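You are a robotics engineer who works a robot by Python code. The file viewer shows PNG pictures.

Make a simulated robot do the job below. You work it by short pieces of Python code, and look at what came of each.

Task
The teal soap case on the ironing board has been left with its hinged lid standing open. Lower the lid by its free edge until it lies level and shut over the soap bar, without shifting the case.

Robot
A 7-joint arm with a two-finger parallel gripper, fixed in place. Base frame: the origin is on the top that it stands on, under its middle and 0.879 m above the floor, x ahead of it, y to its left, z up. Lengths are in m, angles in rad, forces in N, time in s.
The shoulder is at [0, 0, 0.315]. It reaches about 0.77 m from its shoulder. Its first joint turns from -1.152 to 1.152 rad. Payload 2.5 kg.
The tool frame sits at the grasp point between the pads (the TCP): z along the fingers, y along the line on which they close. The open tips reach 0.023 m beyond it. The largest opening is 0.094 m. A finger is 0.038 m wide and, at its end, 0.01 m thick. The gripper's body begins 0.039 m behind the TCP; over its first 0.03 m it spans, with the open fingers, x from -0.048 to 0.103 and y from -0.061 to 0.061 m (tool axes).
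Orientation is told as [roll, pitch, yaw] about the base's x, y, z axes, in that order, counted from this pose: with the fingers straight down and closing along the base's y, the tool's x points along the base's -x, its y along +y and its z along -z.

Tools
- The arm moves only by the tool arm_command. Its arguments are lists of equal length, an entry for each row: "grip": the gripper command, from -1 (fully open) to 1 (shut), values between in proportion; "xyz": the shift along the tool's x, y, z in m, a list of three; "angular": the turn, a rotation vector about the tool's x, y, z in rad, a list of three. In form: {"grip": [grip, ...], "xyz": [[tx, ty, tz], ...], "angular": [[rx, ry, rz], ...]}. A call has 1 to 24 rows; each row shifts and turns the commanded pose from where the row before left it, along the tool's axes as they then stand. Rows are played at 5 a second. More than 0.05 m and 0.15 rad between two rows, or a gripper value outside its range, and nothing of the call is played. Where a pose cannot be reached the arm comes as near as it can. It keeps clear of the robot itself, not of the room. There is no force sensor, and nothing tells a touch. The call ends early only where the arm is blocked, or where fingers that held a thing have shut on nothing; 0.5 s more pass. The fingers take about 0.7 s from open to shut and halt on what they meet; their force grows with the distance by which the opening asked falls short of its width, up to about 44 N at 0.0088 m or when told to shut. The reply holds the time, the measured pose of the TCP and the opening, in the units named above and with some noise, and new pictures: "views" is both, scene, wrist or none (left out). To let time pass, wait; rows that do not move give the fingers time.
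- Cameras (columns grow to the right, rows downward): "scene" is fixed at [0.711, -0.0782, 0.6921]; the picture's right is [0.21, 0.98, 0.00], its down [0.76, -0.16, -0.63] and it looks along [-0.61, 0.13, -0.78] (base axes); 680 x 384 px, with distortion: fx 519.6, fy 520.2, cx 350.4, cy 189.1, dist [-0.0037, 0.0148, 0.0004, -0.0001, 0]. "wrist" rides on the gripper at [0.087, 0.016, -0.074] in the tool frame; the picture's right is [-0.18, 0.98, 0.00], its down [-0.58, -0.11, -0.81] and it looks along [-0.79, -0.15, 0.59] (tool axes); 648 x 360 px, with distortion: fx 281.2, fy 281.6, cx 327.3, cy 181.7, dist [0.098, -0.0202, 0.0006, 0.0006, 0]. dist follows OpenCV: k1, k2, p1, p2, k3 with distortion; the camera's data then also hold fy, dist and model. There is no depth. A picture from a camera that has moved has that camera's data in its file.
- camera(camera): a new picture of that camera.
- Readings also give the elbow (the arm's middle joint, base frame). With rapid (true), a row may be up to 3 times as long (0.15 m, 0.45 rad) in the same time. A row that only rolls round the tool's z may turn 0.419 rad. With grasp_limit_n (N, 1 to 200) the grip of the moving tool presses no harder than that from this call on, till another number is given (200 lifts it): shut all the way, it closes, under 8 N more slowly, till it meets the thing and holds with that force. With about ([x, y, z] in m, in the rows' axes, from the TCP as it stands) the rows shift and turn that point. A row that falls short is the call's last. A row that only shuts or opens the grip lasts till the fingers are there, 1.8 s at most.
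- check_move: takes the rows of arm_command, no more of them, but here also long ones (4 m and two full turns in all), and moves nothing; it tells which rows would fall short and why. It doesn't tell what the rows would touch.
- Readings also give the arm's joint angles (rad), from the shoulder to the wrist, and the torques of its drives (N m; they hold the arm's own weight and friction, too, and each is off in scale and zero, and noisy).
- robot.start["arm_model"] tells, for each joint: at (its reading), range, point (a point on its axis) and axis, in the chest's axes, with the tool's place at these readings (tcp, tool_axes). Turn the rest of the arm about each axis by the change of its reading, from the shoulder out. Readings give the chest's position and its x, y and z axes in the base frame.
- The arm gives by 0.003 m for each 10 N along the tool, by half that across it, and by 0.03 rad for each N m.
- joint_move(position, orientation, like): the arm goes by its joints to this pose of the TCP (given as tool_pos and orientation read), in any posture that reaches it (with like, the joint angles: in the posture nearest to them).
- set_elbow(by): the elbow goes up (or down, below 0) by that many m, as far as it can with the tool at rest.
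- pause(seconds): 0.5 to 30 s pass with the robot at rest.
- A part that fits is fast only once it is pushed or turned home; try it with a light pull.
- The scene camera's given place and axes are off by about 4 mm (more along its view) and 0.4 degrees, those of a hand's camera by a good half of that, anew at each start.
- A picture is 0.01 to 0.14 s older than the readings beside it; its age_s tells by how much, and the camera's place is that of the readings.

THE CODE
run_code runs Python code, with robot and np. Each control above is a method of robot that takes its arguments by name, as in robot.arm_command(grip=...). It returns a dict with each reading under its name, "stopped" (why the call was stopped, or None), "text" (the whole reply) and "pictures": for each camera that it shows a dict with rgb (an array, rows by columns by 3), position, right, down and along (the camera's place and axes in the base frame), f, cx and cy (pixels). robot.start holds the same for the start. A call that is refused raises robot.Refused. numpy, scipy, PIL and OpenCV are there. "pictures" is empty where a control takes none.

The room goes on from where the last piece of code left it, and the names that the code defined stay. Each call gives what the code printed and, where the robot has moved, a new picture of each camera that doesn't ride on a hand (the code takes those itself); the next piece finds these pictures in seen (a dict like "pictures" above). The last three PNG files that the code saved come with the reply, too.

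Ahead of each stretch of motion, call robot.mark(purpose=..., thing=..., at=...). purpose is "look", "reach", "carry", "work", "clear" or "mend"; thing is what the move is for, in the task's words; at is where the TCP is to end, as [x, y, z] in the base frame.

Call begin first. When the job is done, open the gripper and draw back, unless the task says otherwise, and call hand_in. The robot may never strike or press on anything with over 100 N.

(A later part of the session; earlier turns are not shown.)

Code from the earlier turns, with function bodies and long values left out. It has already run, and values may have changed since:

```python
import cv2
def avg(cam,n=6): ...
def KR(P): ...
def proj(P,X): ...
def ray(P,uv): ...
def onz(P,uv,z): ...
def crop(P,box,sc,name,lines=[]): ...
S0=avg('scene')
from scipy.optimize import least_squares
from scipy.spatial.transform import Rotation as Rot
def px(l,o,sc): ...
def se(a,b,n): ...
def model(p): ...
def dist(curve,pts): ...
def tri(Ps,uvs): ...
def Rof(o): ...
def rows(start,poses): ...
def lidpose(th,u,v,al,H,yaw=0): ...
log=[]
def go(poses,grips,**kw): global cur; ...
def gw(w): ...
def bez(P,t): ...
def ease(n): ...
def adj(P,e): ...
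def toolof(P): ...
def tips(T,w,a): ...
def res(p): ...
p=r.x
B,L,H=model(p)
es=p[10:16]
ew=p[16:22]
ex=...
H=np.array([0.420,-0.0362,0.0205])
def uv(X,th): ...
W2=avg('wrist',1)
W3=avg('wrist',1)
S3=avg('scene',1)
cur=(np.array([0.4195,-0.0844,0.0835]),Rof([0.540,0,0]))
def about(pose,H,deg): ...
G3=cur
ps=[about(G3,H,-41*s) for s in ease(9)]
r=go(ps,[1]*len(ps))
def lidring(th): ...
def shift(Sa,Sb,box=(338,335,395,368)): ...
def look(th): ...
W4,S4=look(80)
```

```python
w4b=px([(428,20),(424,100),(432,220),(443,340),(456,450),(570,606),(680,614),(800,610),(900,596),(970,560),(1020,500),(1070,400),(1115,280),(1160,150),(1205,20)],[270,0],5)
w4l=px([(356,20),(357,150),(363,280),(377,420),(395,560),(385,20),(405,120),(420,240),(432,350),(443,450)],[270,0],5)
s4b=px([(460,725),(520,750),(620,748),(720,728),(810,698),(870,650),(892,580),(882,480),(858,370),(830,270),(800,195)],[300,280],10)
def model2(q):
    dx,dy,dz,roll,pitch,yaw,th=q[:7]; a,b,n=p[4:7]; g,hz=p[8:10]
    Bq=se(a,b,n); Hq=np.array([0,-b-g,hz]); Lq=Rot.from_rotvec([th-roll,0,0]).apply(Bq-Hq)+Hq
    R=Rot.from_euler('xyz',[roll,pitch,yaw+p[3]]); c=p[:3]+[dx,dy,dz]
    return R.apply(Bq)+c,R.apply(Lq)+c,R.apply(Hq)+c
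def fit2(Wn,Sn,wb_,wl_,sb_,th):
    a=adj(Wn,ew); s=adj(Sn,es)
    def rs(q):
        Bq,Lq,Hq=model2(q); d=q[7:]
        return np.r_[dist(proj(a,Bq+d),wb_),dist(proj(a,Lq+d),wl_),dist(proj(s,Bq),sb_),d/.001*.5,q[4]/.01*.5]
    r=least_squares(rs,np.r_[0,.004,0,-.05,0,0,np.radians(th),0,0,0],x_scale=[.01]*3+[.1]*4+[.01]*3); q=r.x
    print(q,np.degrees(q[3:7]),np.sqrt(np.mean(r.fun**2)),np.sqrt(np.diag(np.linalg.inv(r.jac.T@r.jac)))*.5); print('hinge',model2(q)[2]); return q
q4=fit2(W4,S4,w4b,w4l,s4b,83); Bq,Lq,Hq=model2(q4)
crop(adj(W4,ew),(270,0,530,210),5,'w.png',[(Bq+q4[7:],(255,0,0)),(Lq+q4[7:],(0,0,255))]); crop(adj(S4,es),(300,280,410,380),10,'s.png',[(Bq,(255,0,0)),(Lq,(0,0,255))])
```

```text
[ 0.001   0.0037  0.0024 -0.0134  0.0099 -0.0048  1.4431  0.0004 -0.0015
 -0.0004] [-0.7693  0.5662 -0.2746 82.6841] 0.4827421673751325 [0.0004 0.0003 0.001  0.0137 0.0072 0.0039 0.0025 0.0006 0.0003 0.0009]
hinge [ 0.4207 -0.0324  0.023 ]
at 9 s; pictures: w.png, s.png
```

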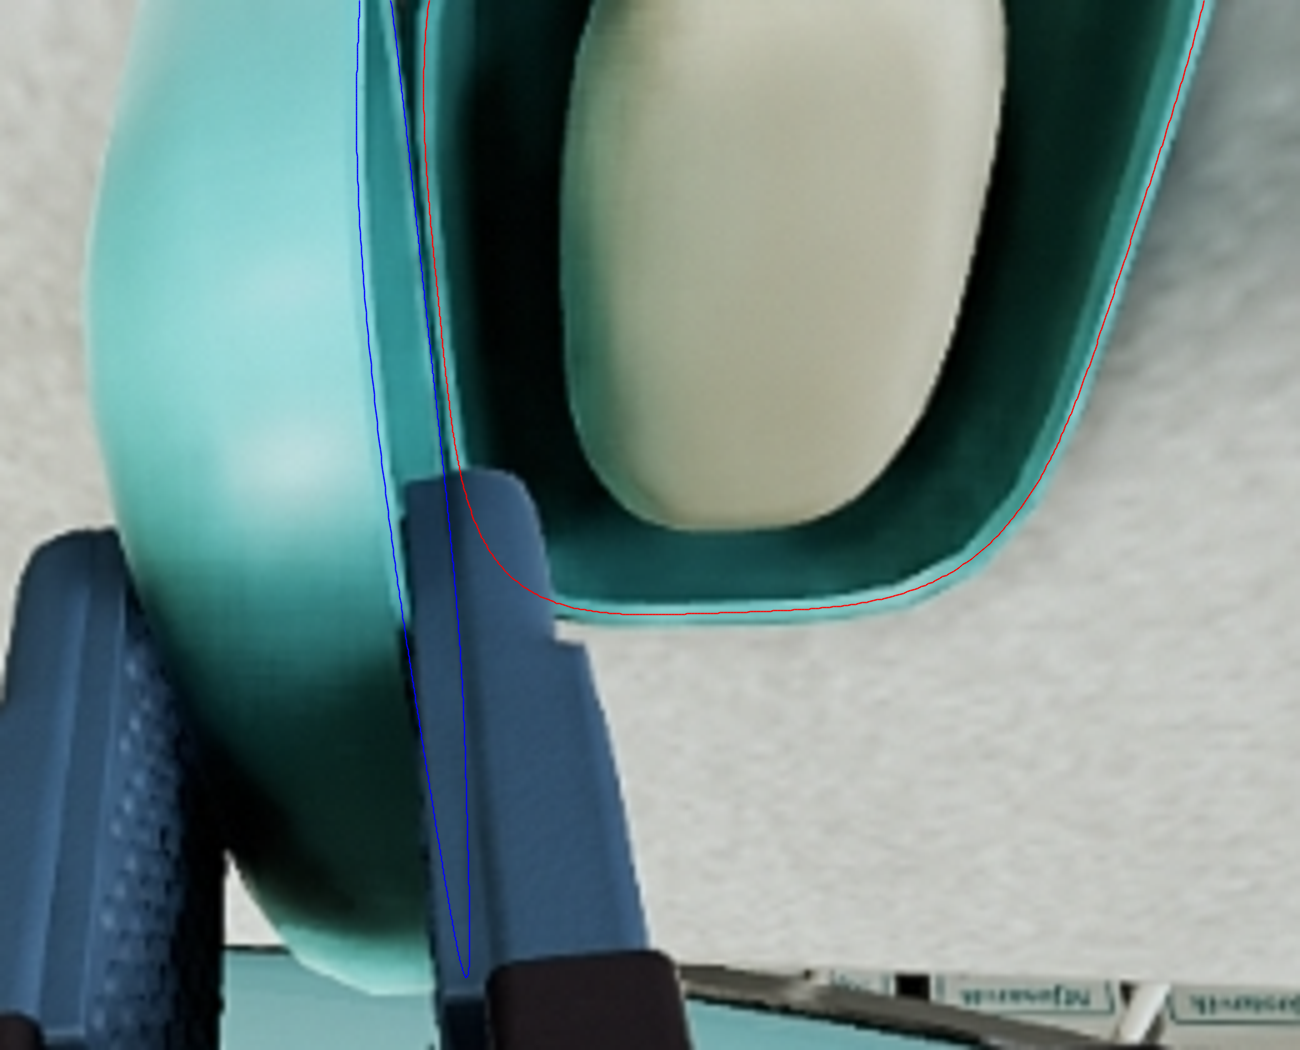

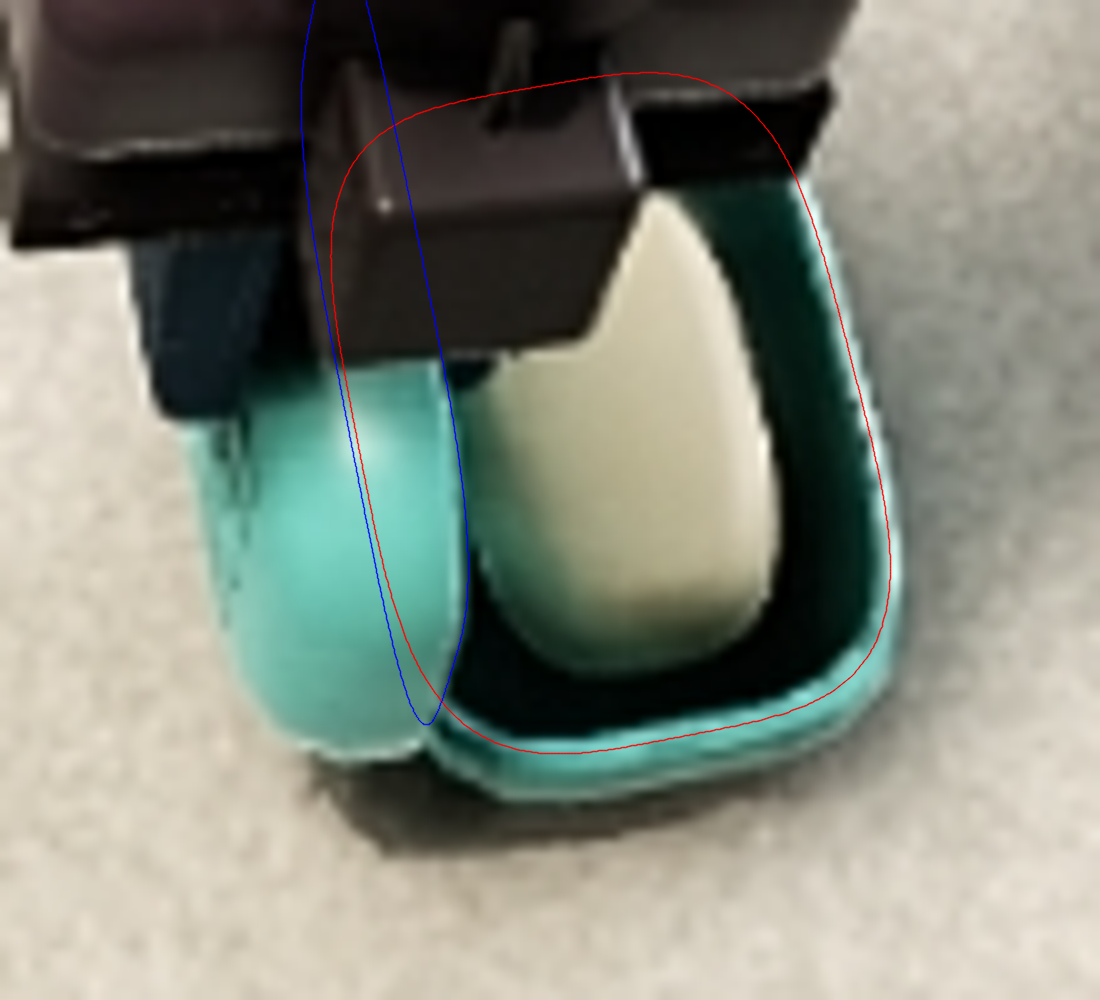

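```python
cur=(np.array([0.4205,-0.0320,0.0998]),Rof([-0.177,0,0])); G4=cur
H2=np.array([0.42,-0.0358,0.0215])
ps=[about(G4,H2,-42*s) for s in ease(11)]
xyz,ang=rows(cur,ps); print(robot.check_move(grip=[1]*len(ps),xyz=xyz,angular=ang)['text'])
robot.mark(purpose='work',thing="the soap case's lid, lowered by its free edge",at=ps[-1][0].tolist())
r=go(ps,[1]*len(ps))
W5,S5=look(39)
```

```text
every row is in reach
t: 11.9
tool_pos: [0.4201, 0.0193, 0.0777]
orientation: [-0.91, -0.003, -0.004]
gripper_width: 0.0221
joint angles: [-0.922, 1.321, -0.831, 1.555, 0.005, 0.881, 0.442]
joint torques: [0.05, -9.14, -2.13, -1.07, -0.38, 0.35, 0.05]
elbow: [0.1932, 0.2197, 0.3705]
joints allow a turn about the tool's z of: [2.967, -4.014]
chest position: [-0.0008, -0.0005, 0.3162]
chest axes: [[1.0, 0.0, 0.0], [0.0, 1.0, 0.0], [0.0, 0.0, 1.0]]
aim [0.4205 0.0194 0.0771] [-0.91  0.    0.  ] stopped None
[0.4202 0.02   0.0782]
at 12 s; pictures: scene, w.png, s.png
```

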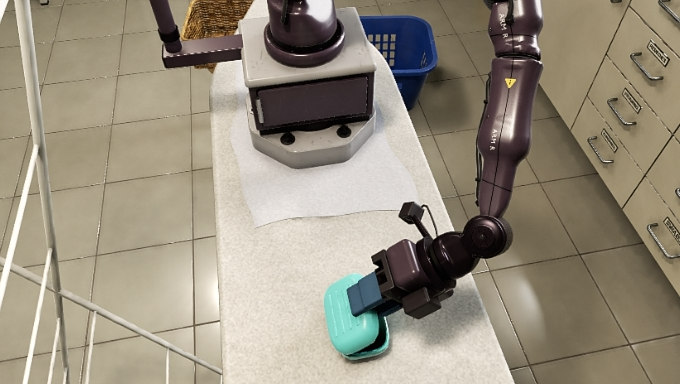

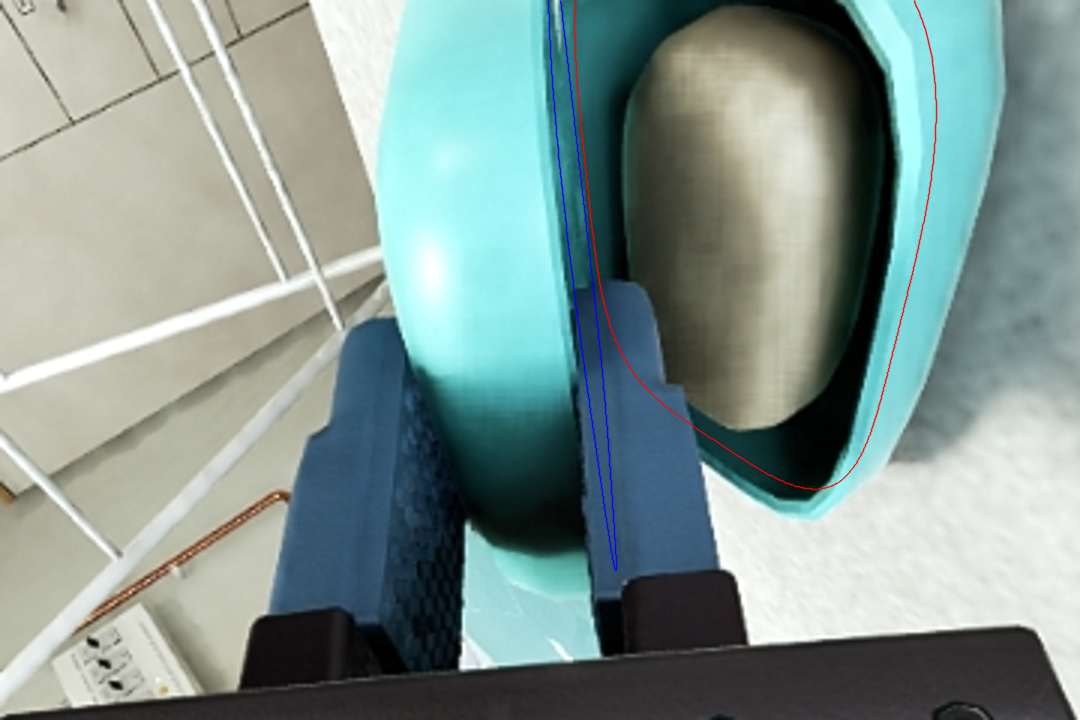

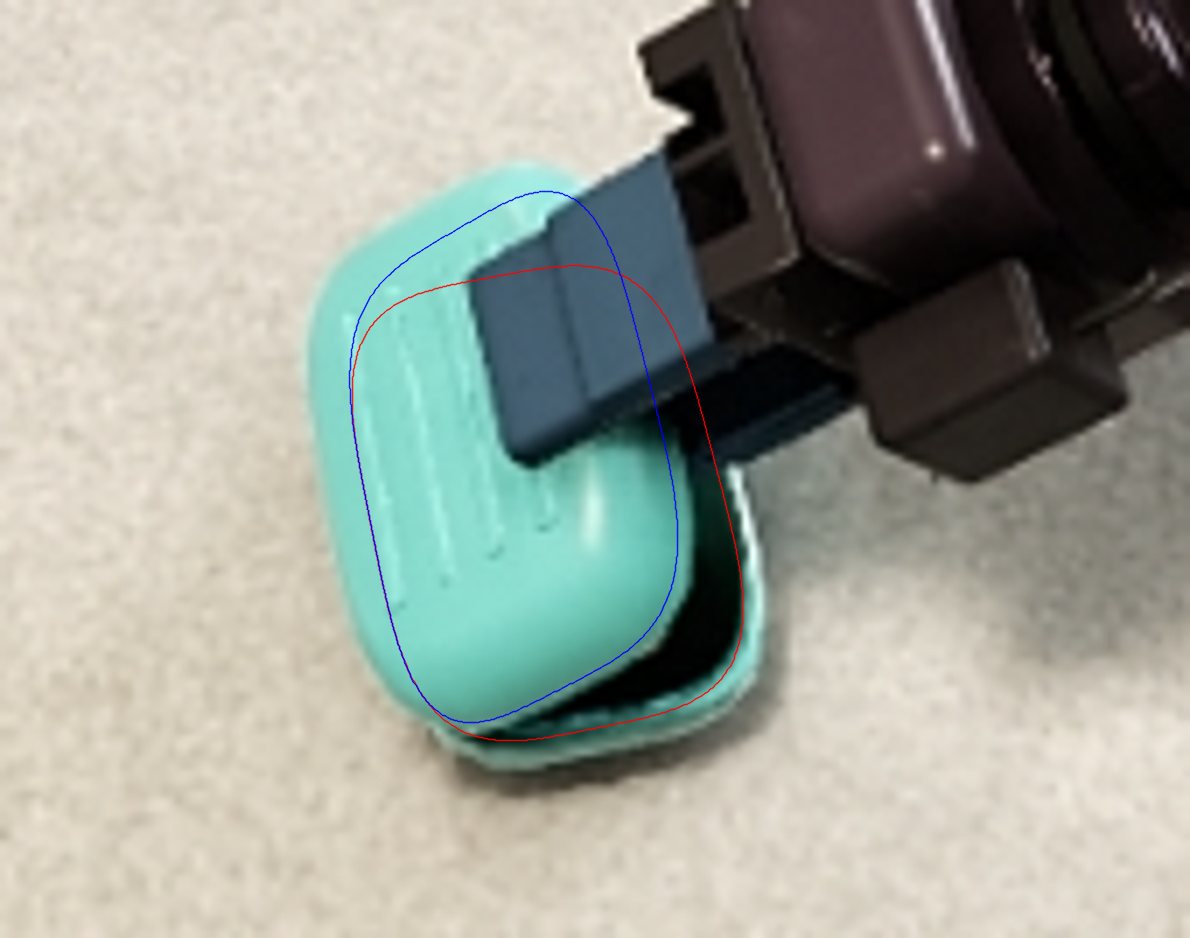

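```python
crop(W5,(270,0,530,210),5,'w.png'); crop(S5,(300,270,410,370),10,'s.png')
```

```text
at 12 s; pictures: w.png, s.png
```

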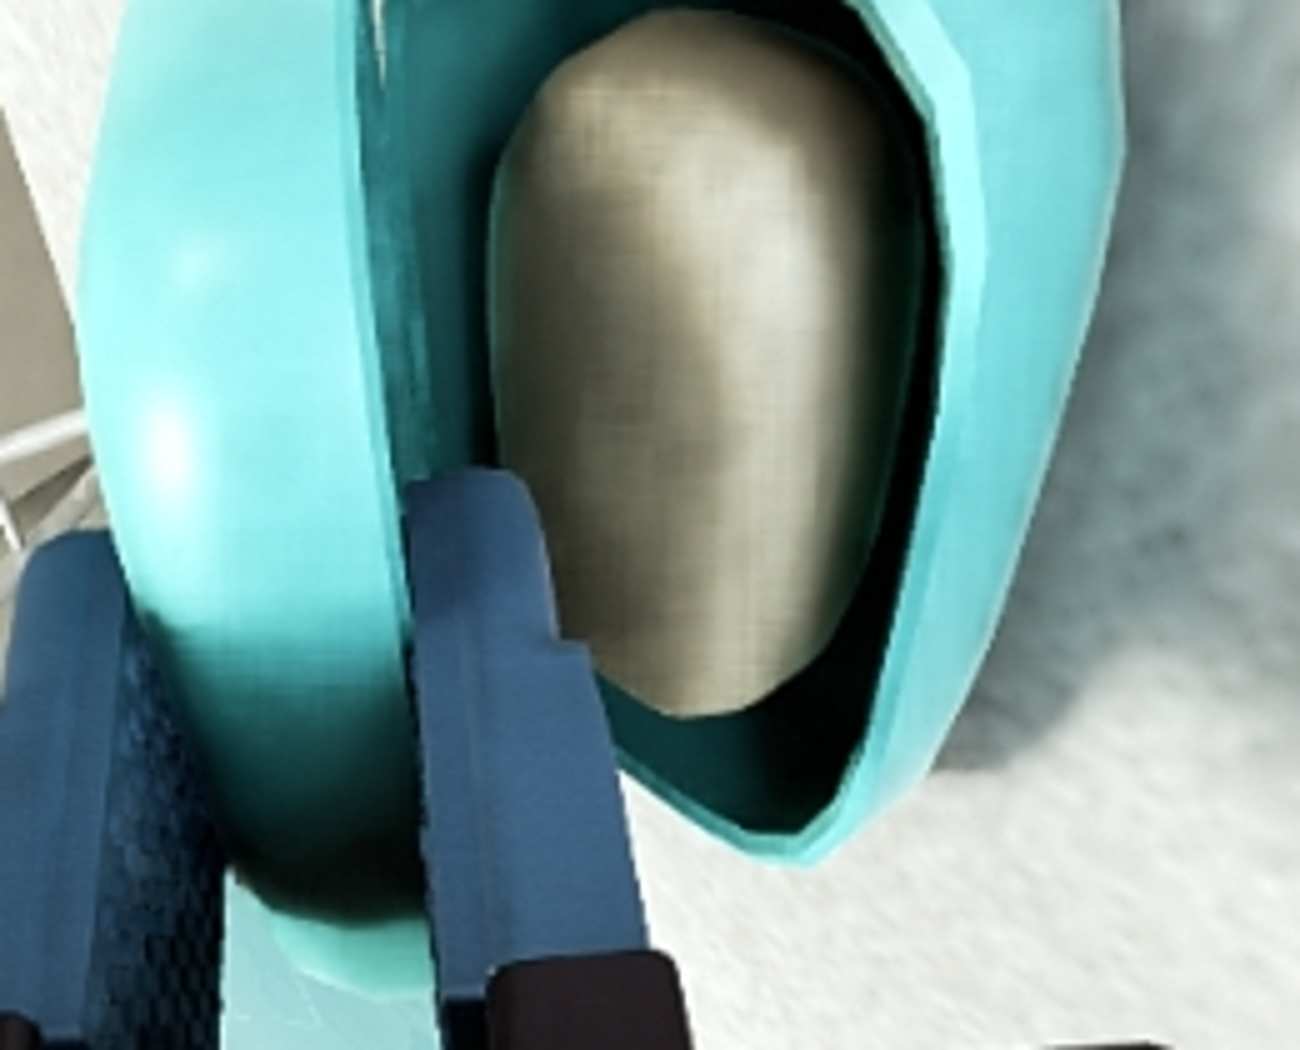

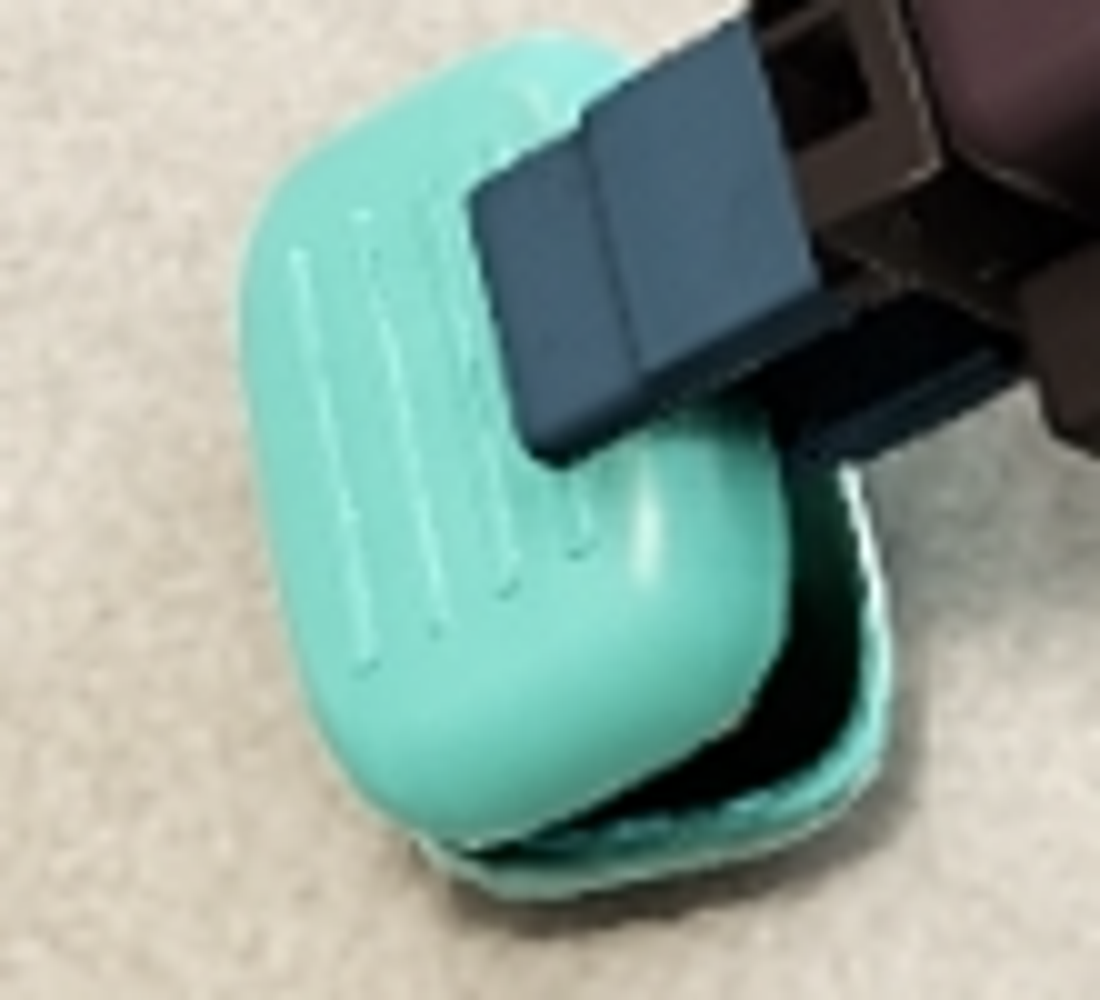

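```python
w5b=px([(905,20),(945,100),(960,200),(965,280),(955,400),(930,540),(900,670),(870,780),(835,830),(795,852),(745,840),(690,805),(640,772)],[270,0],5)
w5l=px([(347,20),(349,150),(357,280),(373,420),(393,560)],[270,0],5)
s5b=px([(520,848),(620,840),(720,820),(800,792),(855,745),(880,670),(870,580),(850,490)],[300,270],10)
q5=fit2(W5,S5,w5b,w5l,s5b,40); Bq,Lq,Hq=model2(q5)
crop(adj(W5,ew),(270,0,530,210),5,'w.png',[(Bq+q5[7:],(255,0,0)),(Lq+q5[7:],(0,0,255))]); crop(adj(S5,es),(300,270,410,370),10,'s.png',[(Bq,(255,0,0)),(Lq,(0,0,255))])
print(Bq[180],Lq[180],tips(cur,.022,.018))
```

```text
[ 0.0007  0.0019  0.0041  0.0475  0.0034  0.006   0.69    0.0005 -0.0005
 -0.0003] [ 2.7196  0.1927  0.3441 39.534 ] 0.27908135961132446 [0.0004 0.0004 0.001  0.01   0.0055 0.0075 0.0069 0.0007 0.0005 0.001 ]
hinge [ 0.4207 -0.0343  0.0225]
[0.4204 0.0362 0.0252] [0.4206 0.0205 0.0669] [[ 0.4025 -0.0055  0.0717]
 [ 0.4385 -0.0055  0.0717]
 [ 0.4025  0.008   0.0543]
 [ 0.4385  0.008   0.0543]]
at 12 s; pictures: w.png, s.png
```

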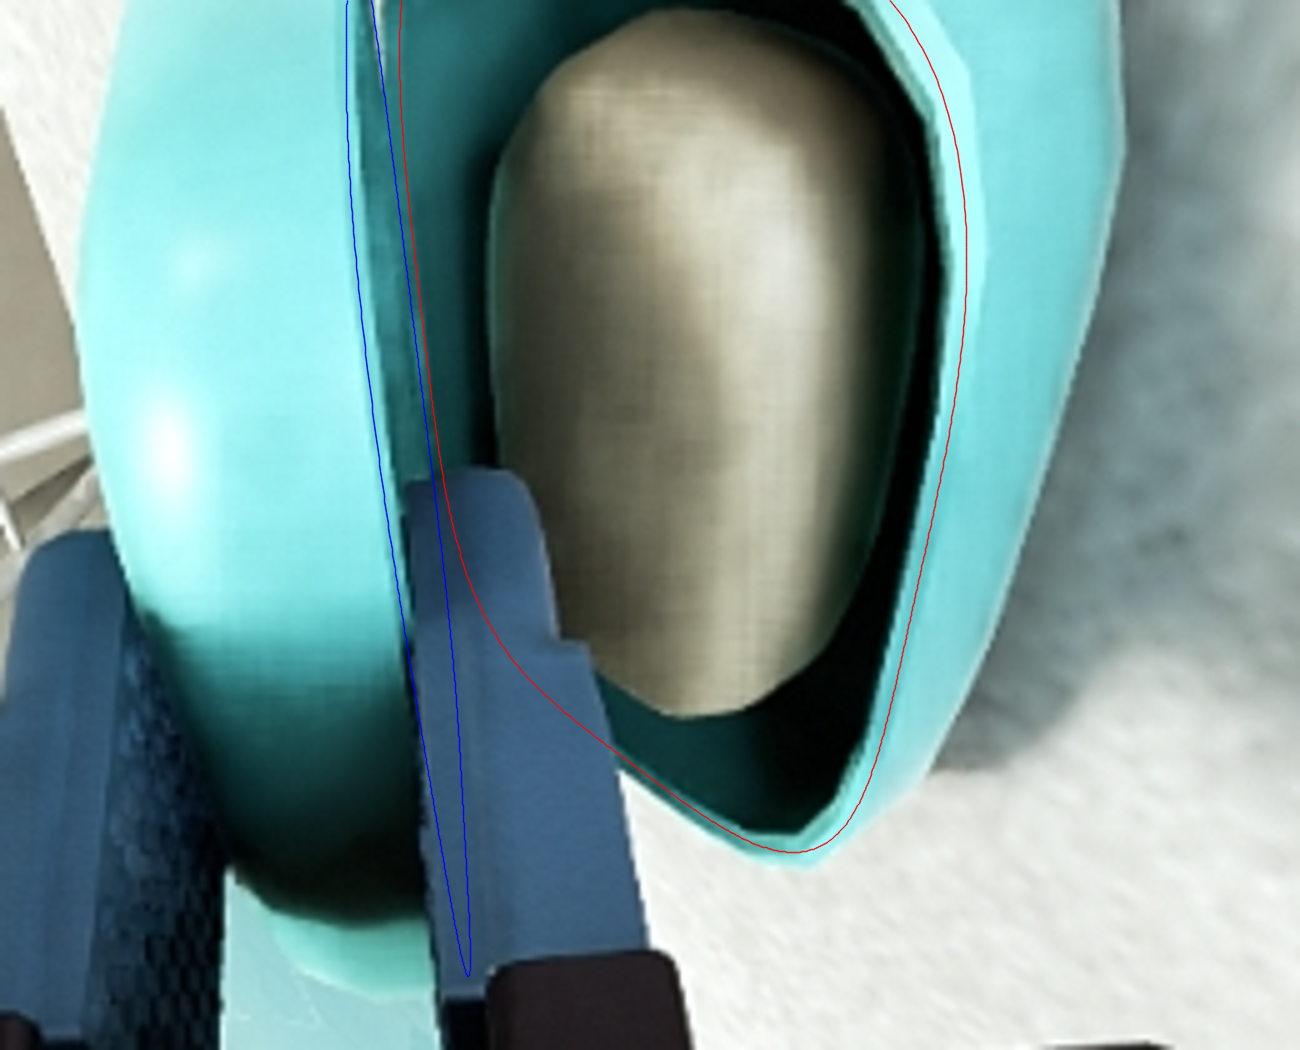

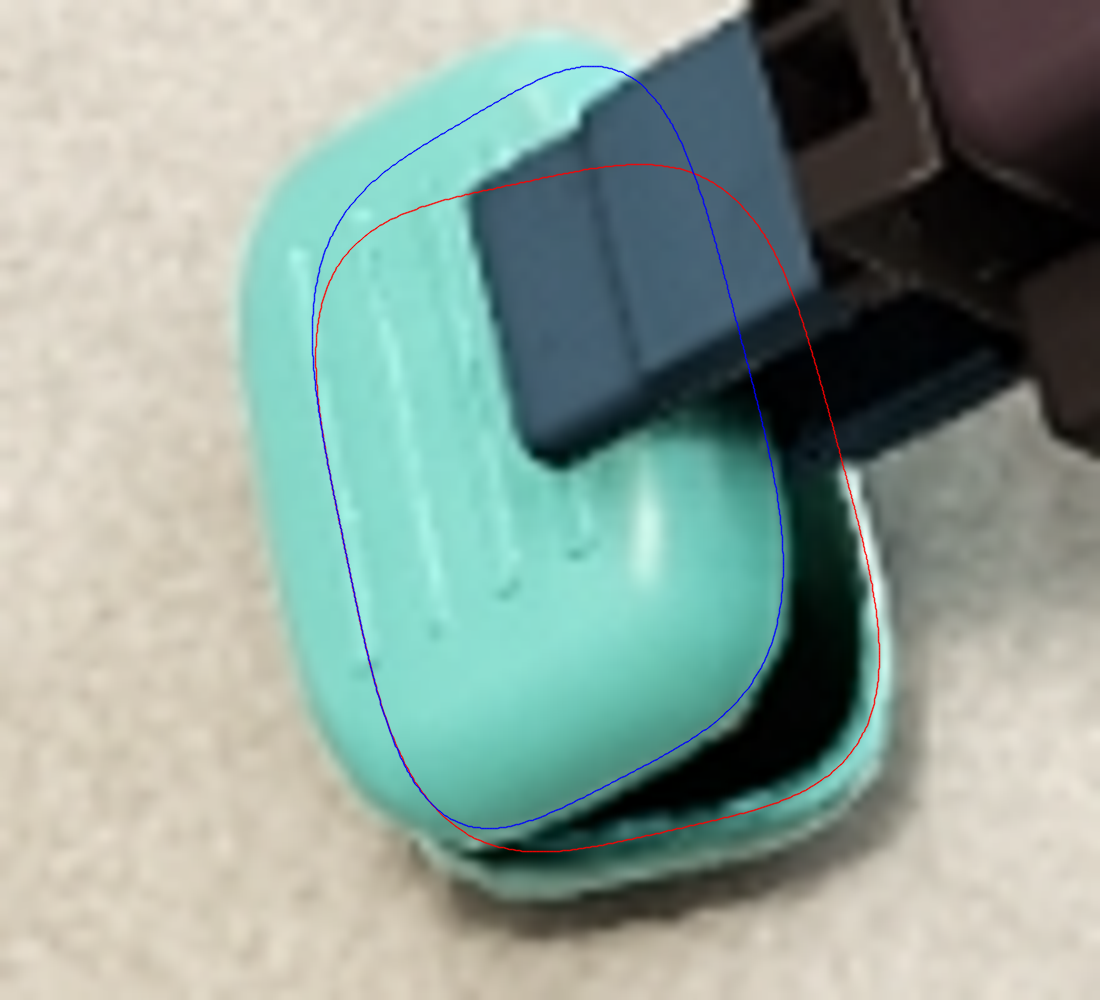

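```python
cur=(np.array([0.4203,0.0197,0.0778]),Rof([-0.910,0,0])); R5=cur[1]
H3=np.array([0.4203,-0.0341,0.0223])
def tipPose(th,u,v,w,R=None):
    R=R5 if R is None else R
    T=lidpose(th,u,v,0,H3)[0]; return T-R@np.array([0,-w/2,0.023]),R
w=0.027
ps=[cur,tipPose(39.5,.0565,.0222,w),tipPose(38.5,.059,.0215,w),tipPose(35,.0595,.0207,w),tipPose(31,.0595,.0207,w),tipPose(27,.0595,.0207,w),tipPose(24,.0595,.0207,w)]
print([q[0] for q in ps])
robot.mark(purpose='work',thing="the soap case's lid, lowered by its free edge",at=tipPose(0,.06,.0207,w)[0].tolist())
r=go(ps,[gw(w)]*len(ps))
W6=avg('wrist',1); S6=avg('scene',1); print(toolof(W6)[0])
Bq,Lq,Hq=model2([0.0007,0.0029,0.0028,0,0,0,np.radians(24)])
crop(adj(W6,ew),(240,0,500,210),5,'w.png',[(Bq,(255,0,0)),(Lq,(0,0,255))]); crop(adj(S6,es),(300,270,410,370),10,'s.png',[(Bq,(255,0,0)),(Lq,(0,0,255))])
```

```text
[array([0.4203, 0.0197, 0.0778]), array([0.4203, 0.0218, 0.0788]), array([0.4203, 0.0251, 0.0793]), array([0.4203, 0.0292, 0.0768]), array([0.4203, 0.0327, 0.0741]), array([0.4203, 0.036 , 0.0712]), array([0.4203, 0.0383, 0.0689])]
t: 13.8
tool_pos: [0.4195, 0.0364, 0.0679]
orientation: [-0.913, -0.002, -0.003]
gripper_width: 0.0259
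joint angles: [-0.935, 1.353, -0.813, 1.501, 0.016, 0.925, 0.473]
joint torques: [-0.47, -9.74, -2.7, -0.78, -0.57, 0.51, 0.13]
elbow: [0.192, 0.2286, 0.3593]
joints allow a turn about the tool's z of: [2.793, -4.189]
chest position: [-0.0008, -0.0005, 0.3162]
chest axes: [[1.0, 0.0, 0.0], [0.0, 1.0, 0.0], [0.0, 0.0, 1.0]]
aim [0.4203 0.0383 0.0689] [-0.91  0.    0.  ] stopped None
[0.4203 0.0381 0.0664]
at 14 s; pictures: scene, w.png, s.png
```

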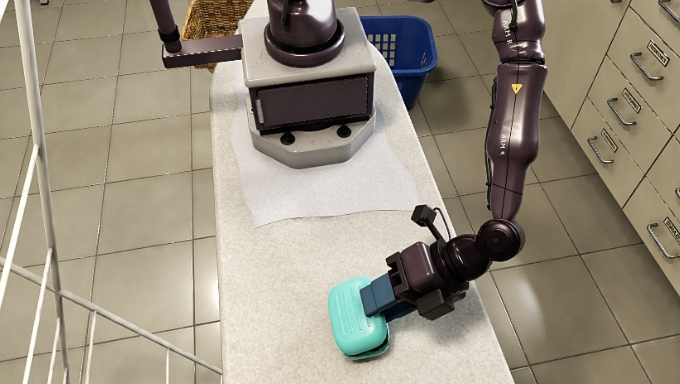

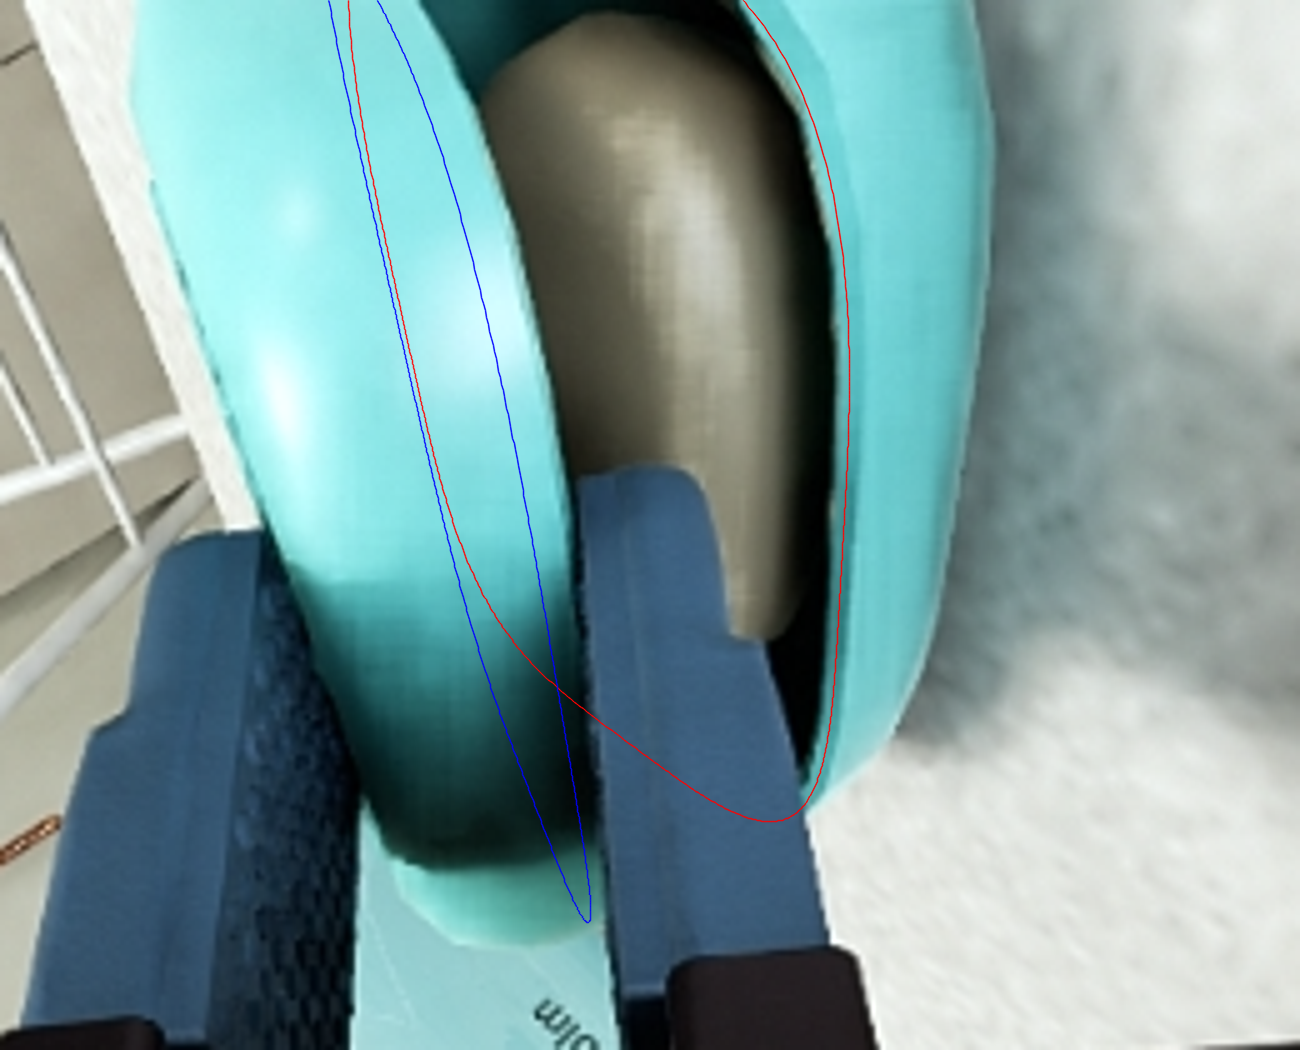

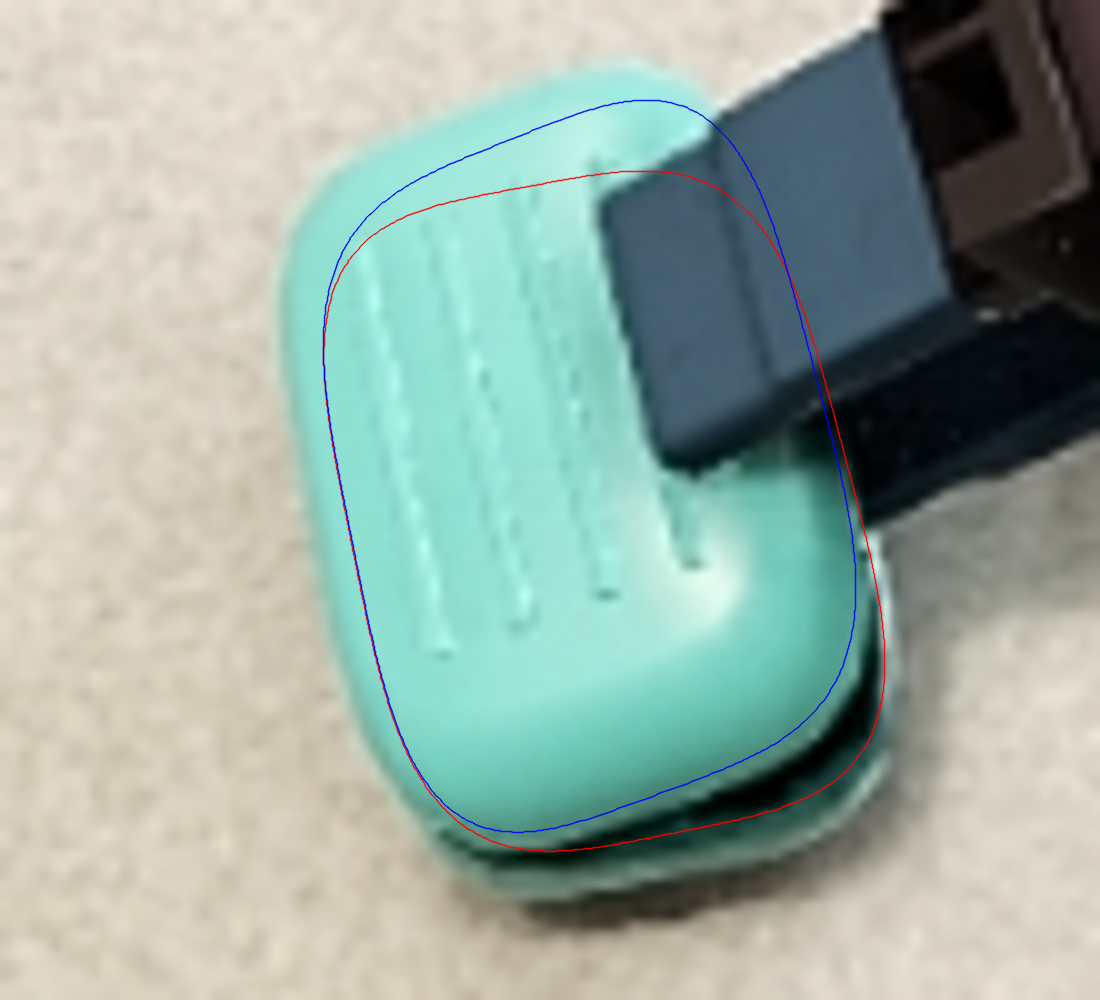

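```python
def bright(P):
    Q=dict(P); Q['rgb']=(255*(P['rgb']/255.)**0.5).astype(np.uint8); return Q
w6b=px([(760,10),(810,95),(835,200),(848,300),(852,400),(848,520),(838,650),(826,750)],[240,0],5)
w6l=px([(425,5),(480,105),(515,230),(540,350),(562,470),(575,580),(582,680),(600,860)],[240,0],5)
s6b=px([(520,856),(620,848),(720,828),(800,800),(865,748),(888,670),(882,590)],[300,270],10)
def outer(q,ex_=0.0013):
    Bq,Lq,Hq=model2(q); c=Lq[:-1].mean(0); d=Lq-c; return Lq+d/np.linalg.norm(d,axis=1)[:,None]*ex_
a=adj(W6,ew); s=adj(S6,es)
def rs(q):
    Bq,Lq,Hq=model2(q); d=q[7:]
    return np.r_[dist(proj(a,Bq+d),w6b),dist(proj(a,outer(q)+d),w6l),dist(proj(s,Bq),s6b),d/.001*.5,q[4]/.005*.5,q[3]/.01*.5,(q[2]-.0028)/.001*.5]
r=least_squares(rs,np.r_[0,.003,.003,0,0,0,np.radians(21),0,0,0],x_scale=[.01]*3+[.1]*4+[.01]*3); q6=r.x
print(q6,np.degrees(q6[3:7]),np.sqrt(np.mean(r.fun**2))); Bq,Lq,Hq=model2(q6); print(Hq,outer(q6)[180],Bq[180])
T6=toolof(W6); print(tips(T6,.026,.018)-q6[7:])
crop(bright(a),(280,70,380,200),9,'w.png'); crop(bright(a),(240,0,500,210),5,'w2.png',[(Bq+q6[7:],(255,0,0)),(outer(q6)+q6[7:],(0,0,255)),(tips(T6,.026,.018)[[0,1,3,2,0]],(255,255,0))])
crop(bright(W5),(280,70,380,200),9,'w5.png')
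```

```text
[ 0.0008  0.0028  0.0014  0.0243  0.0042  0.0095  0.4079  0.0009 -0.0019
 -0.002 ] [ 1.3946  0.2434  0.5457 23.3724] 0.8391460367375299
[ 0.421  -0.0333  0.0207] [0.4206 0.0328 0.0486] [0.4205 0.0371 0.0218]
[[0.4014 0.0138 0.0645]
 [0.4374 0.0137 0.0646]
 [0.4014 0.0298 0.044 ]
 [0.4374 0.0297 0.0441]]
at 14 s; pictures: w.png, w2.png, w5.png
```

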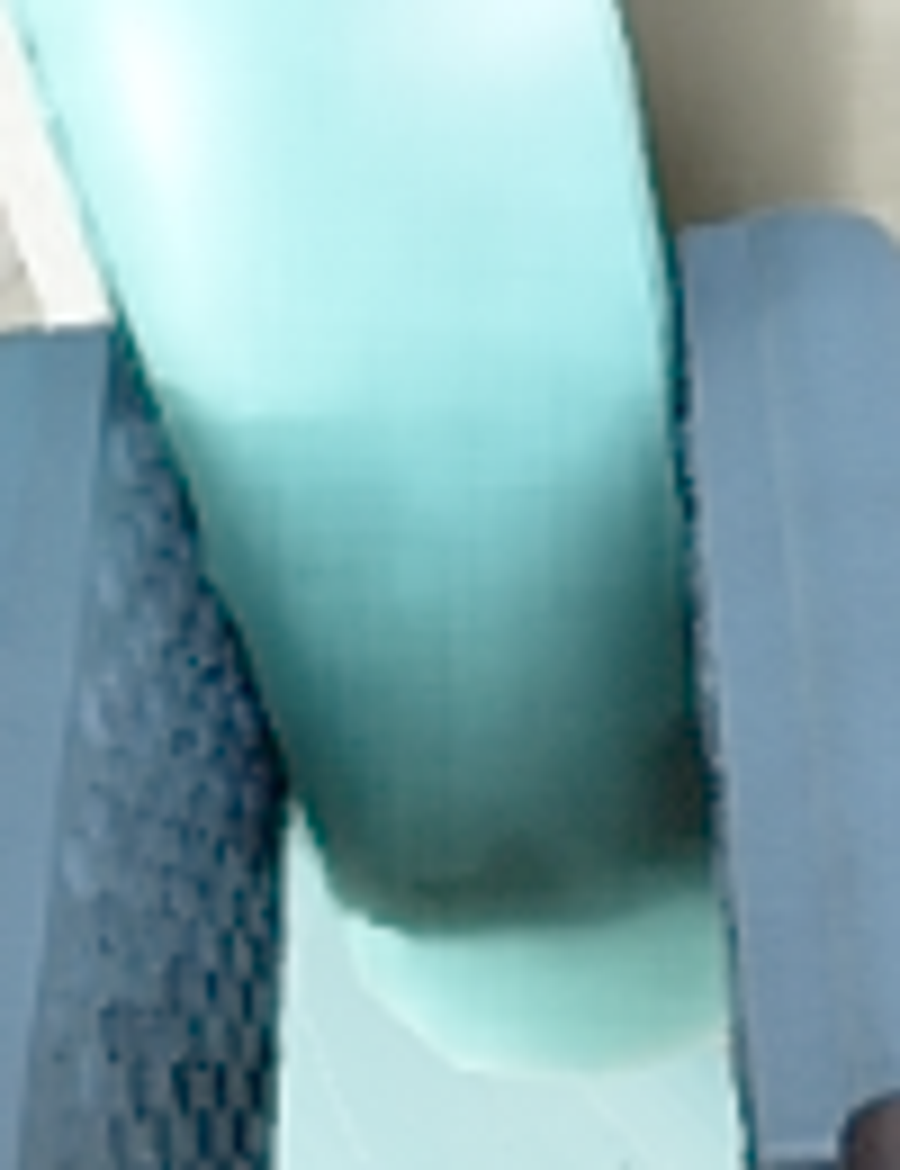

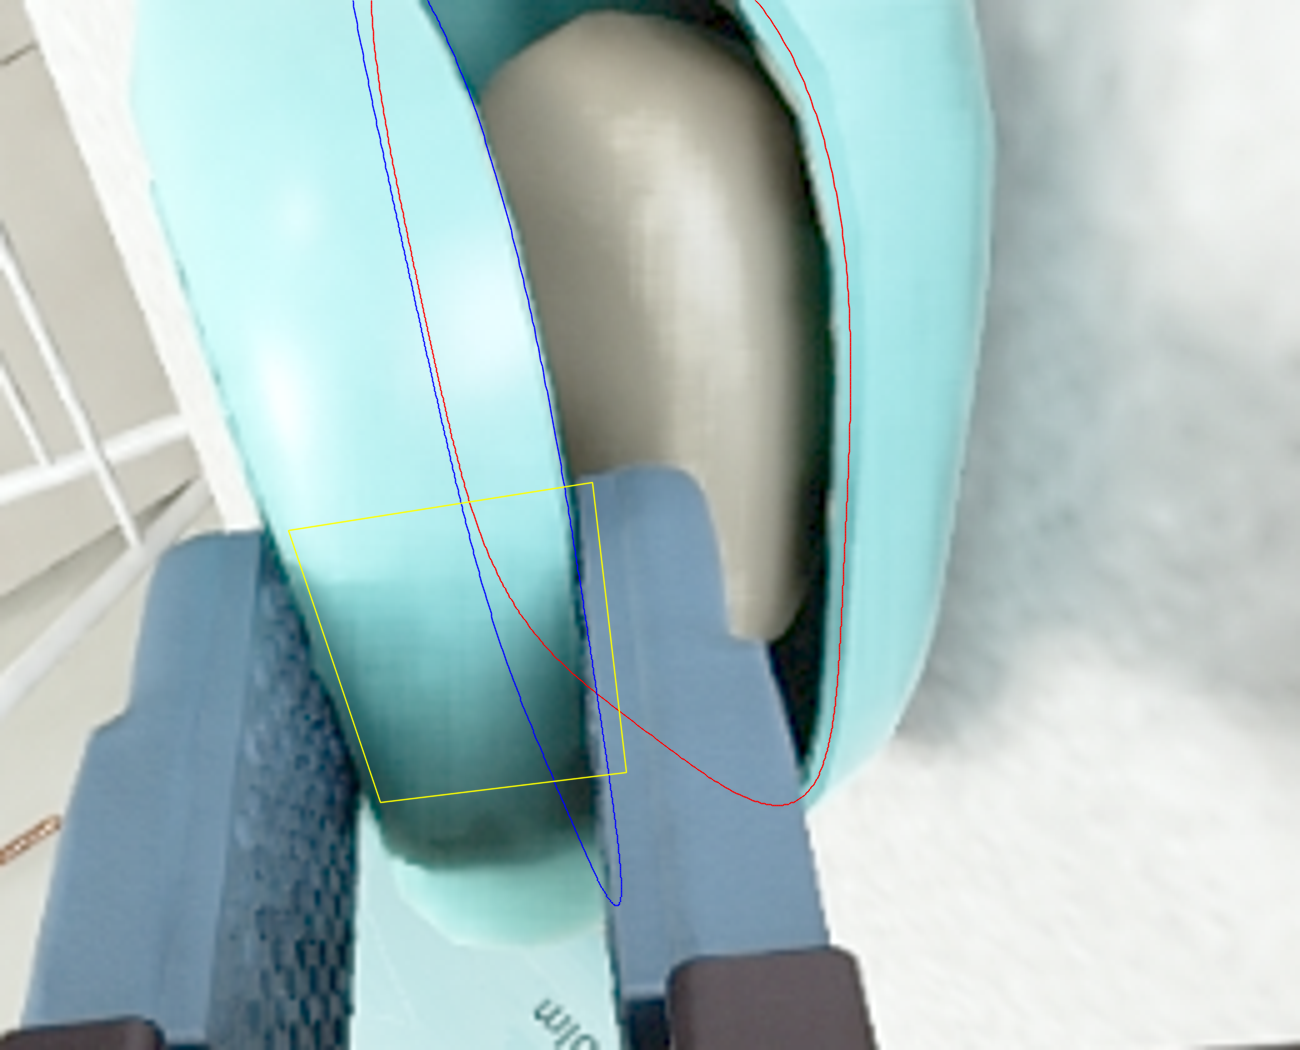

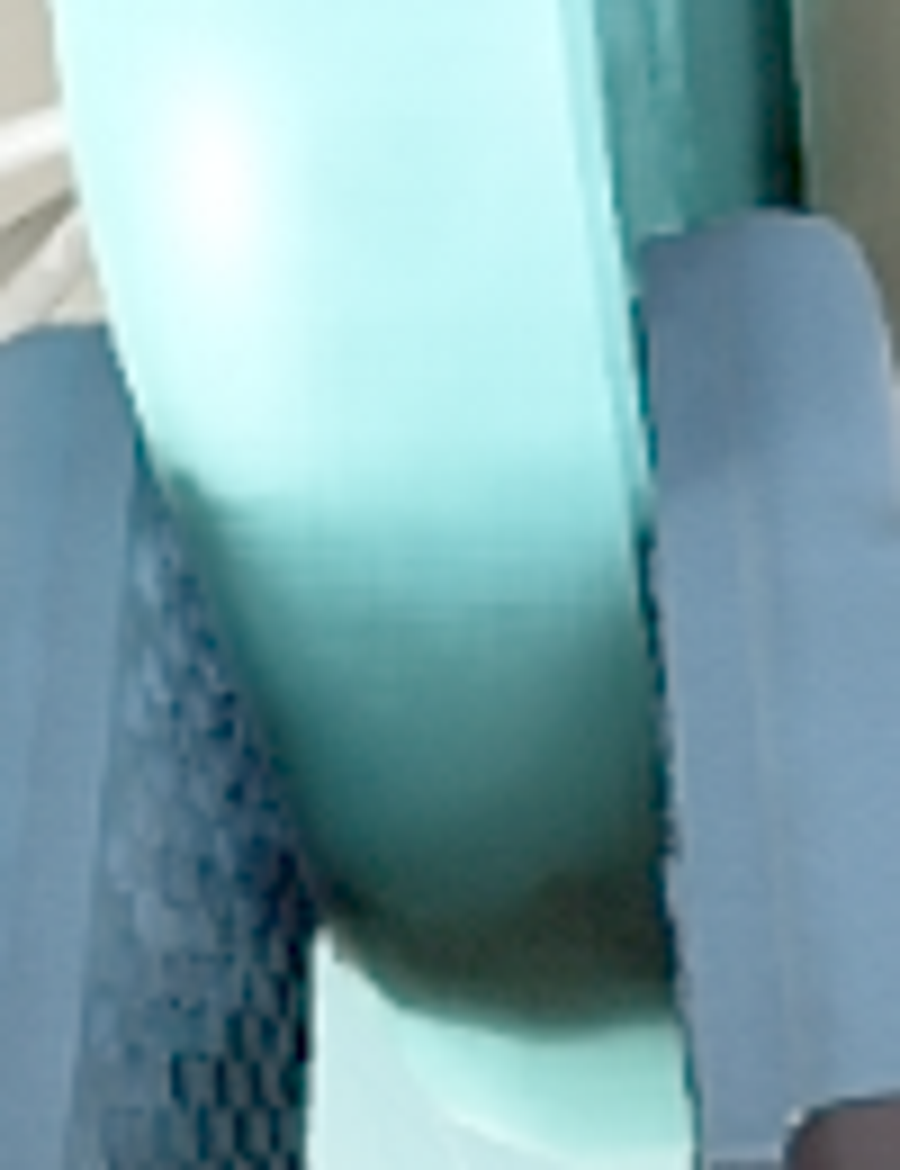

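```python
cur=(np.array([0.4203,0.0373,0.0677]),R5); H3=np.array([0.4203,-0.0333,0.0223])
w=0.030
ps=[tipPose(t,u,.0207,0.029) for t,u in [(20.5,.0575),(16.5,.0572),(12.5,.0572),(9,.0575),(5.5,.058),(3,.0586),(1,.059),(0,.059)]]
print([q[0] for q in ps])
robot.mark(purpose='work',thing="the soap case's lid, lowered by its free edge",at=ps[-1][0].tolist())
r=go(ps,[gw(w)]*len(ps))
W7=avg('wrist',1); S7=avg('scene',1); print(toolof(W7)[0])
Bq,Lq,Hq=model2([0.0007,0.0029,0.0028,0,0,0,0])
crop(bright(W7),(240,0,500,210),5,'w.png'); crop(adj(S7,es),(300,270,410,370),10,'s.png',[(Bq,(255,0,0))])
```

```text
[array([0.4203, 0.0404, 0.0645]), array([0.4203, 0.0427, 0.0611]), array([0.4203, 0.0451, 0.0576]), array([0.4203, 0.0473, 0.0544]), array([0.4203, 0.0495, 0.0511]), array([0.4203, 0.0512, 0.0487]), array([0.4203, 0.0524, 0.0467]), array([0.4203, 0.0528, 0.0457])]
t: 15.7
tool_pos: [0.4196, 0.0534, 0.0471]
orientation: [-0.915, -0.002, -0.003]
gripper_width: 0.0303
joint angles: [-0.937, 1.41, -0.787, 1.431, 0.03, 0.958, 0.511]
joint torques: [-0.51, -9.52, -2.11, -1.31, -0.33, 0.18, 0.11]
elbow: [0.1925, 0.2302, 0.3415]
joints allow a turn about the tool's z of: [2.793, -4.189]
chest position: [-0.0008, -0.0005, 0.3162]
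chest axes: [[1.0, 0.0, 0.0], [0.0, 1.0, 0.0], [0.0, 0.0, 1.0]]
aim [0.4203 0.0528 0.0457] [-0.91  0.    0.  ] stopped None
[0.4196 0.054  0.0459]
at 16 s; pictures: scene, w.png, s.png
```

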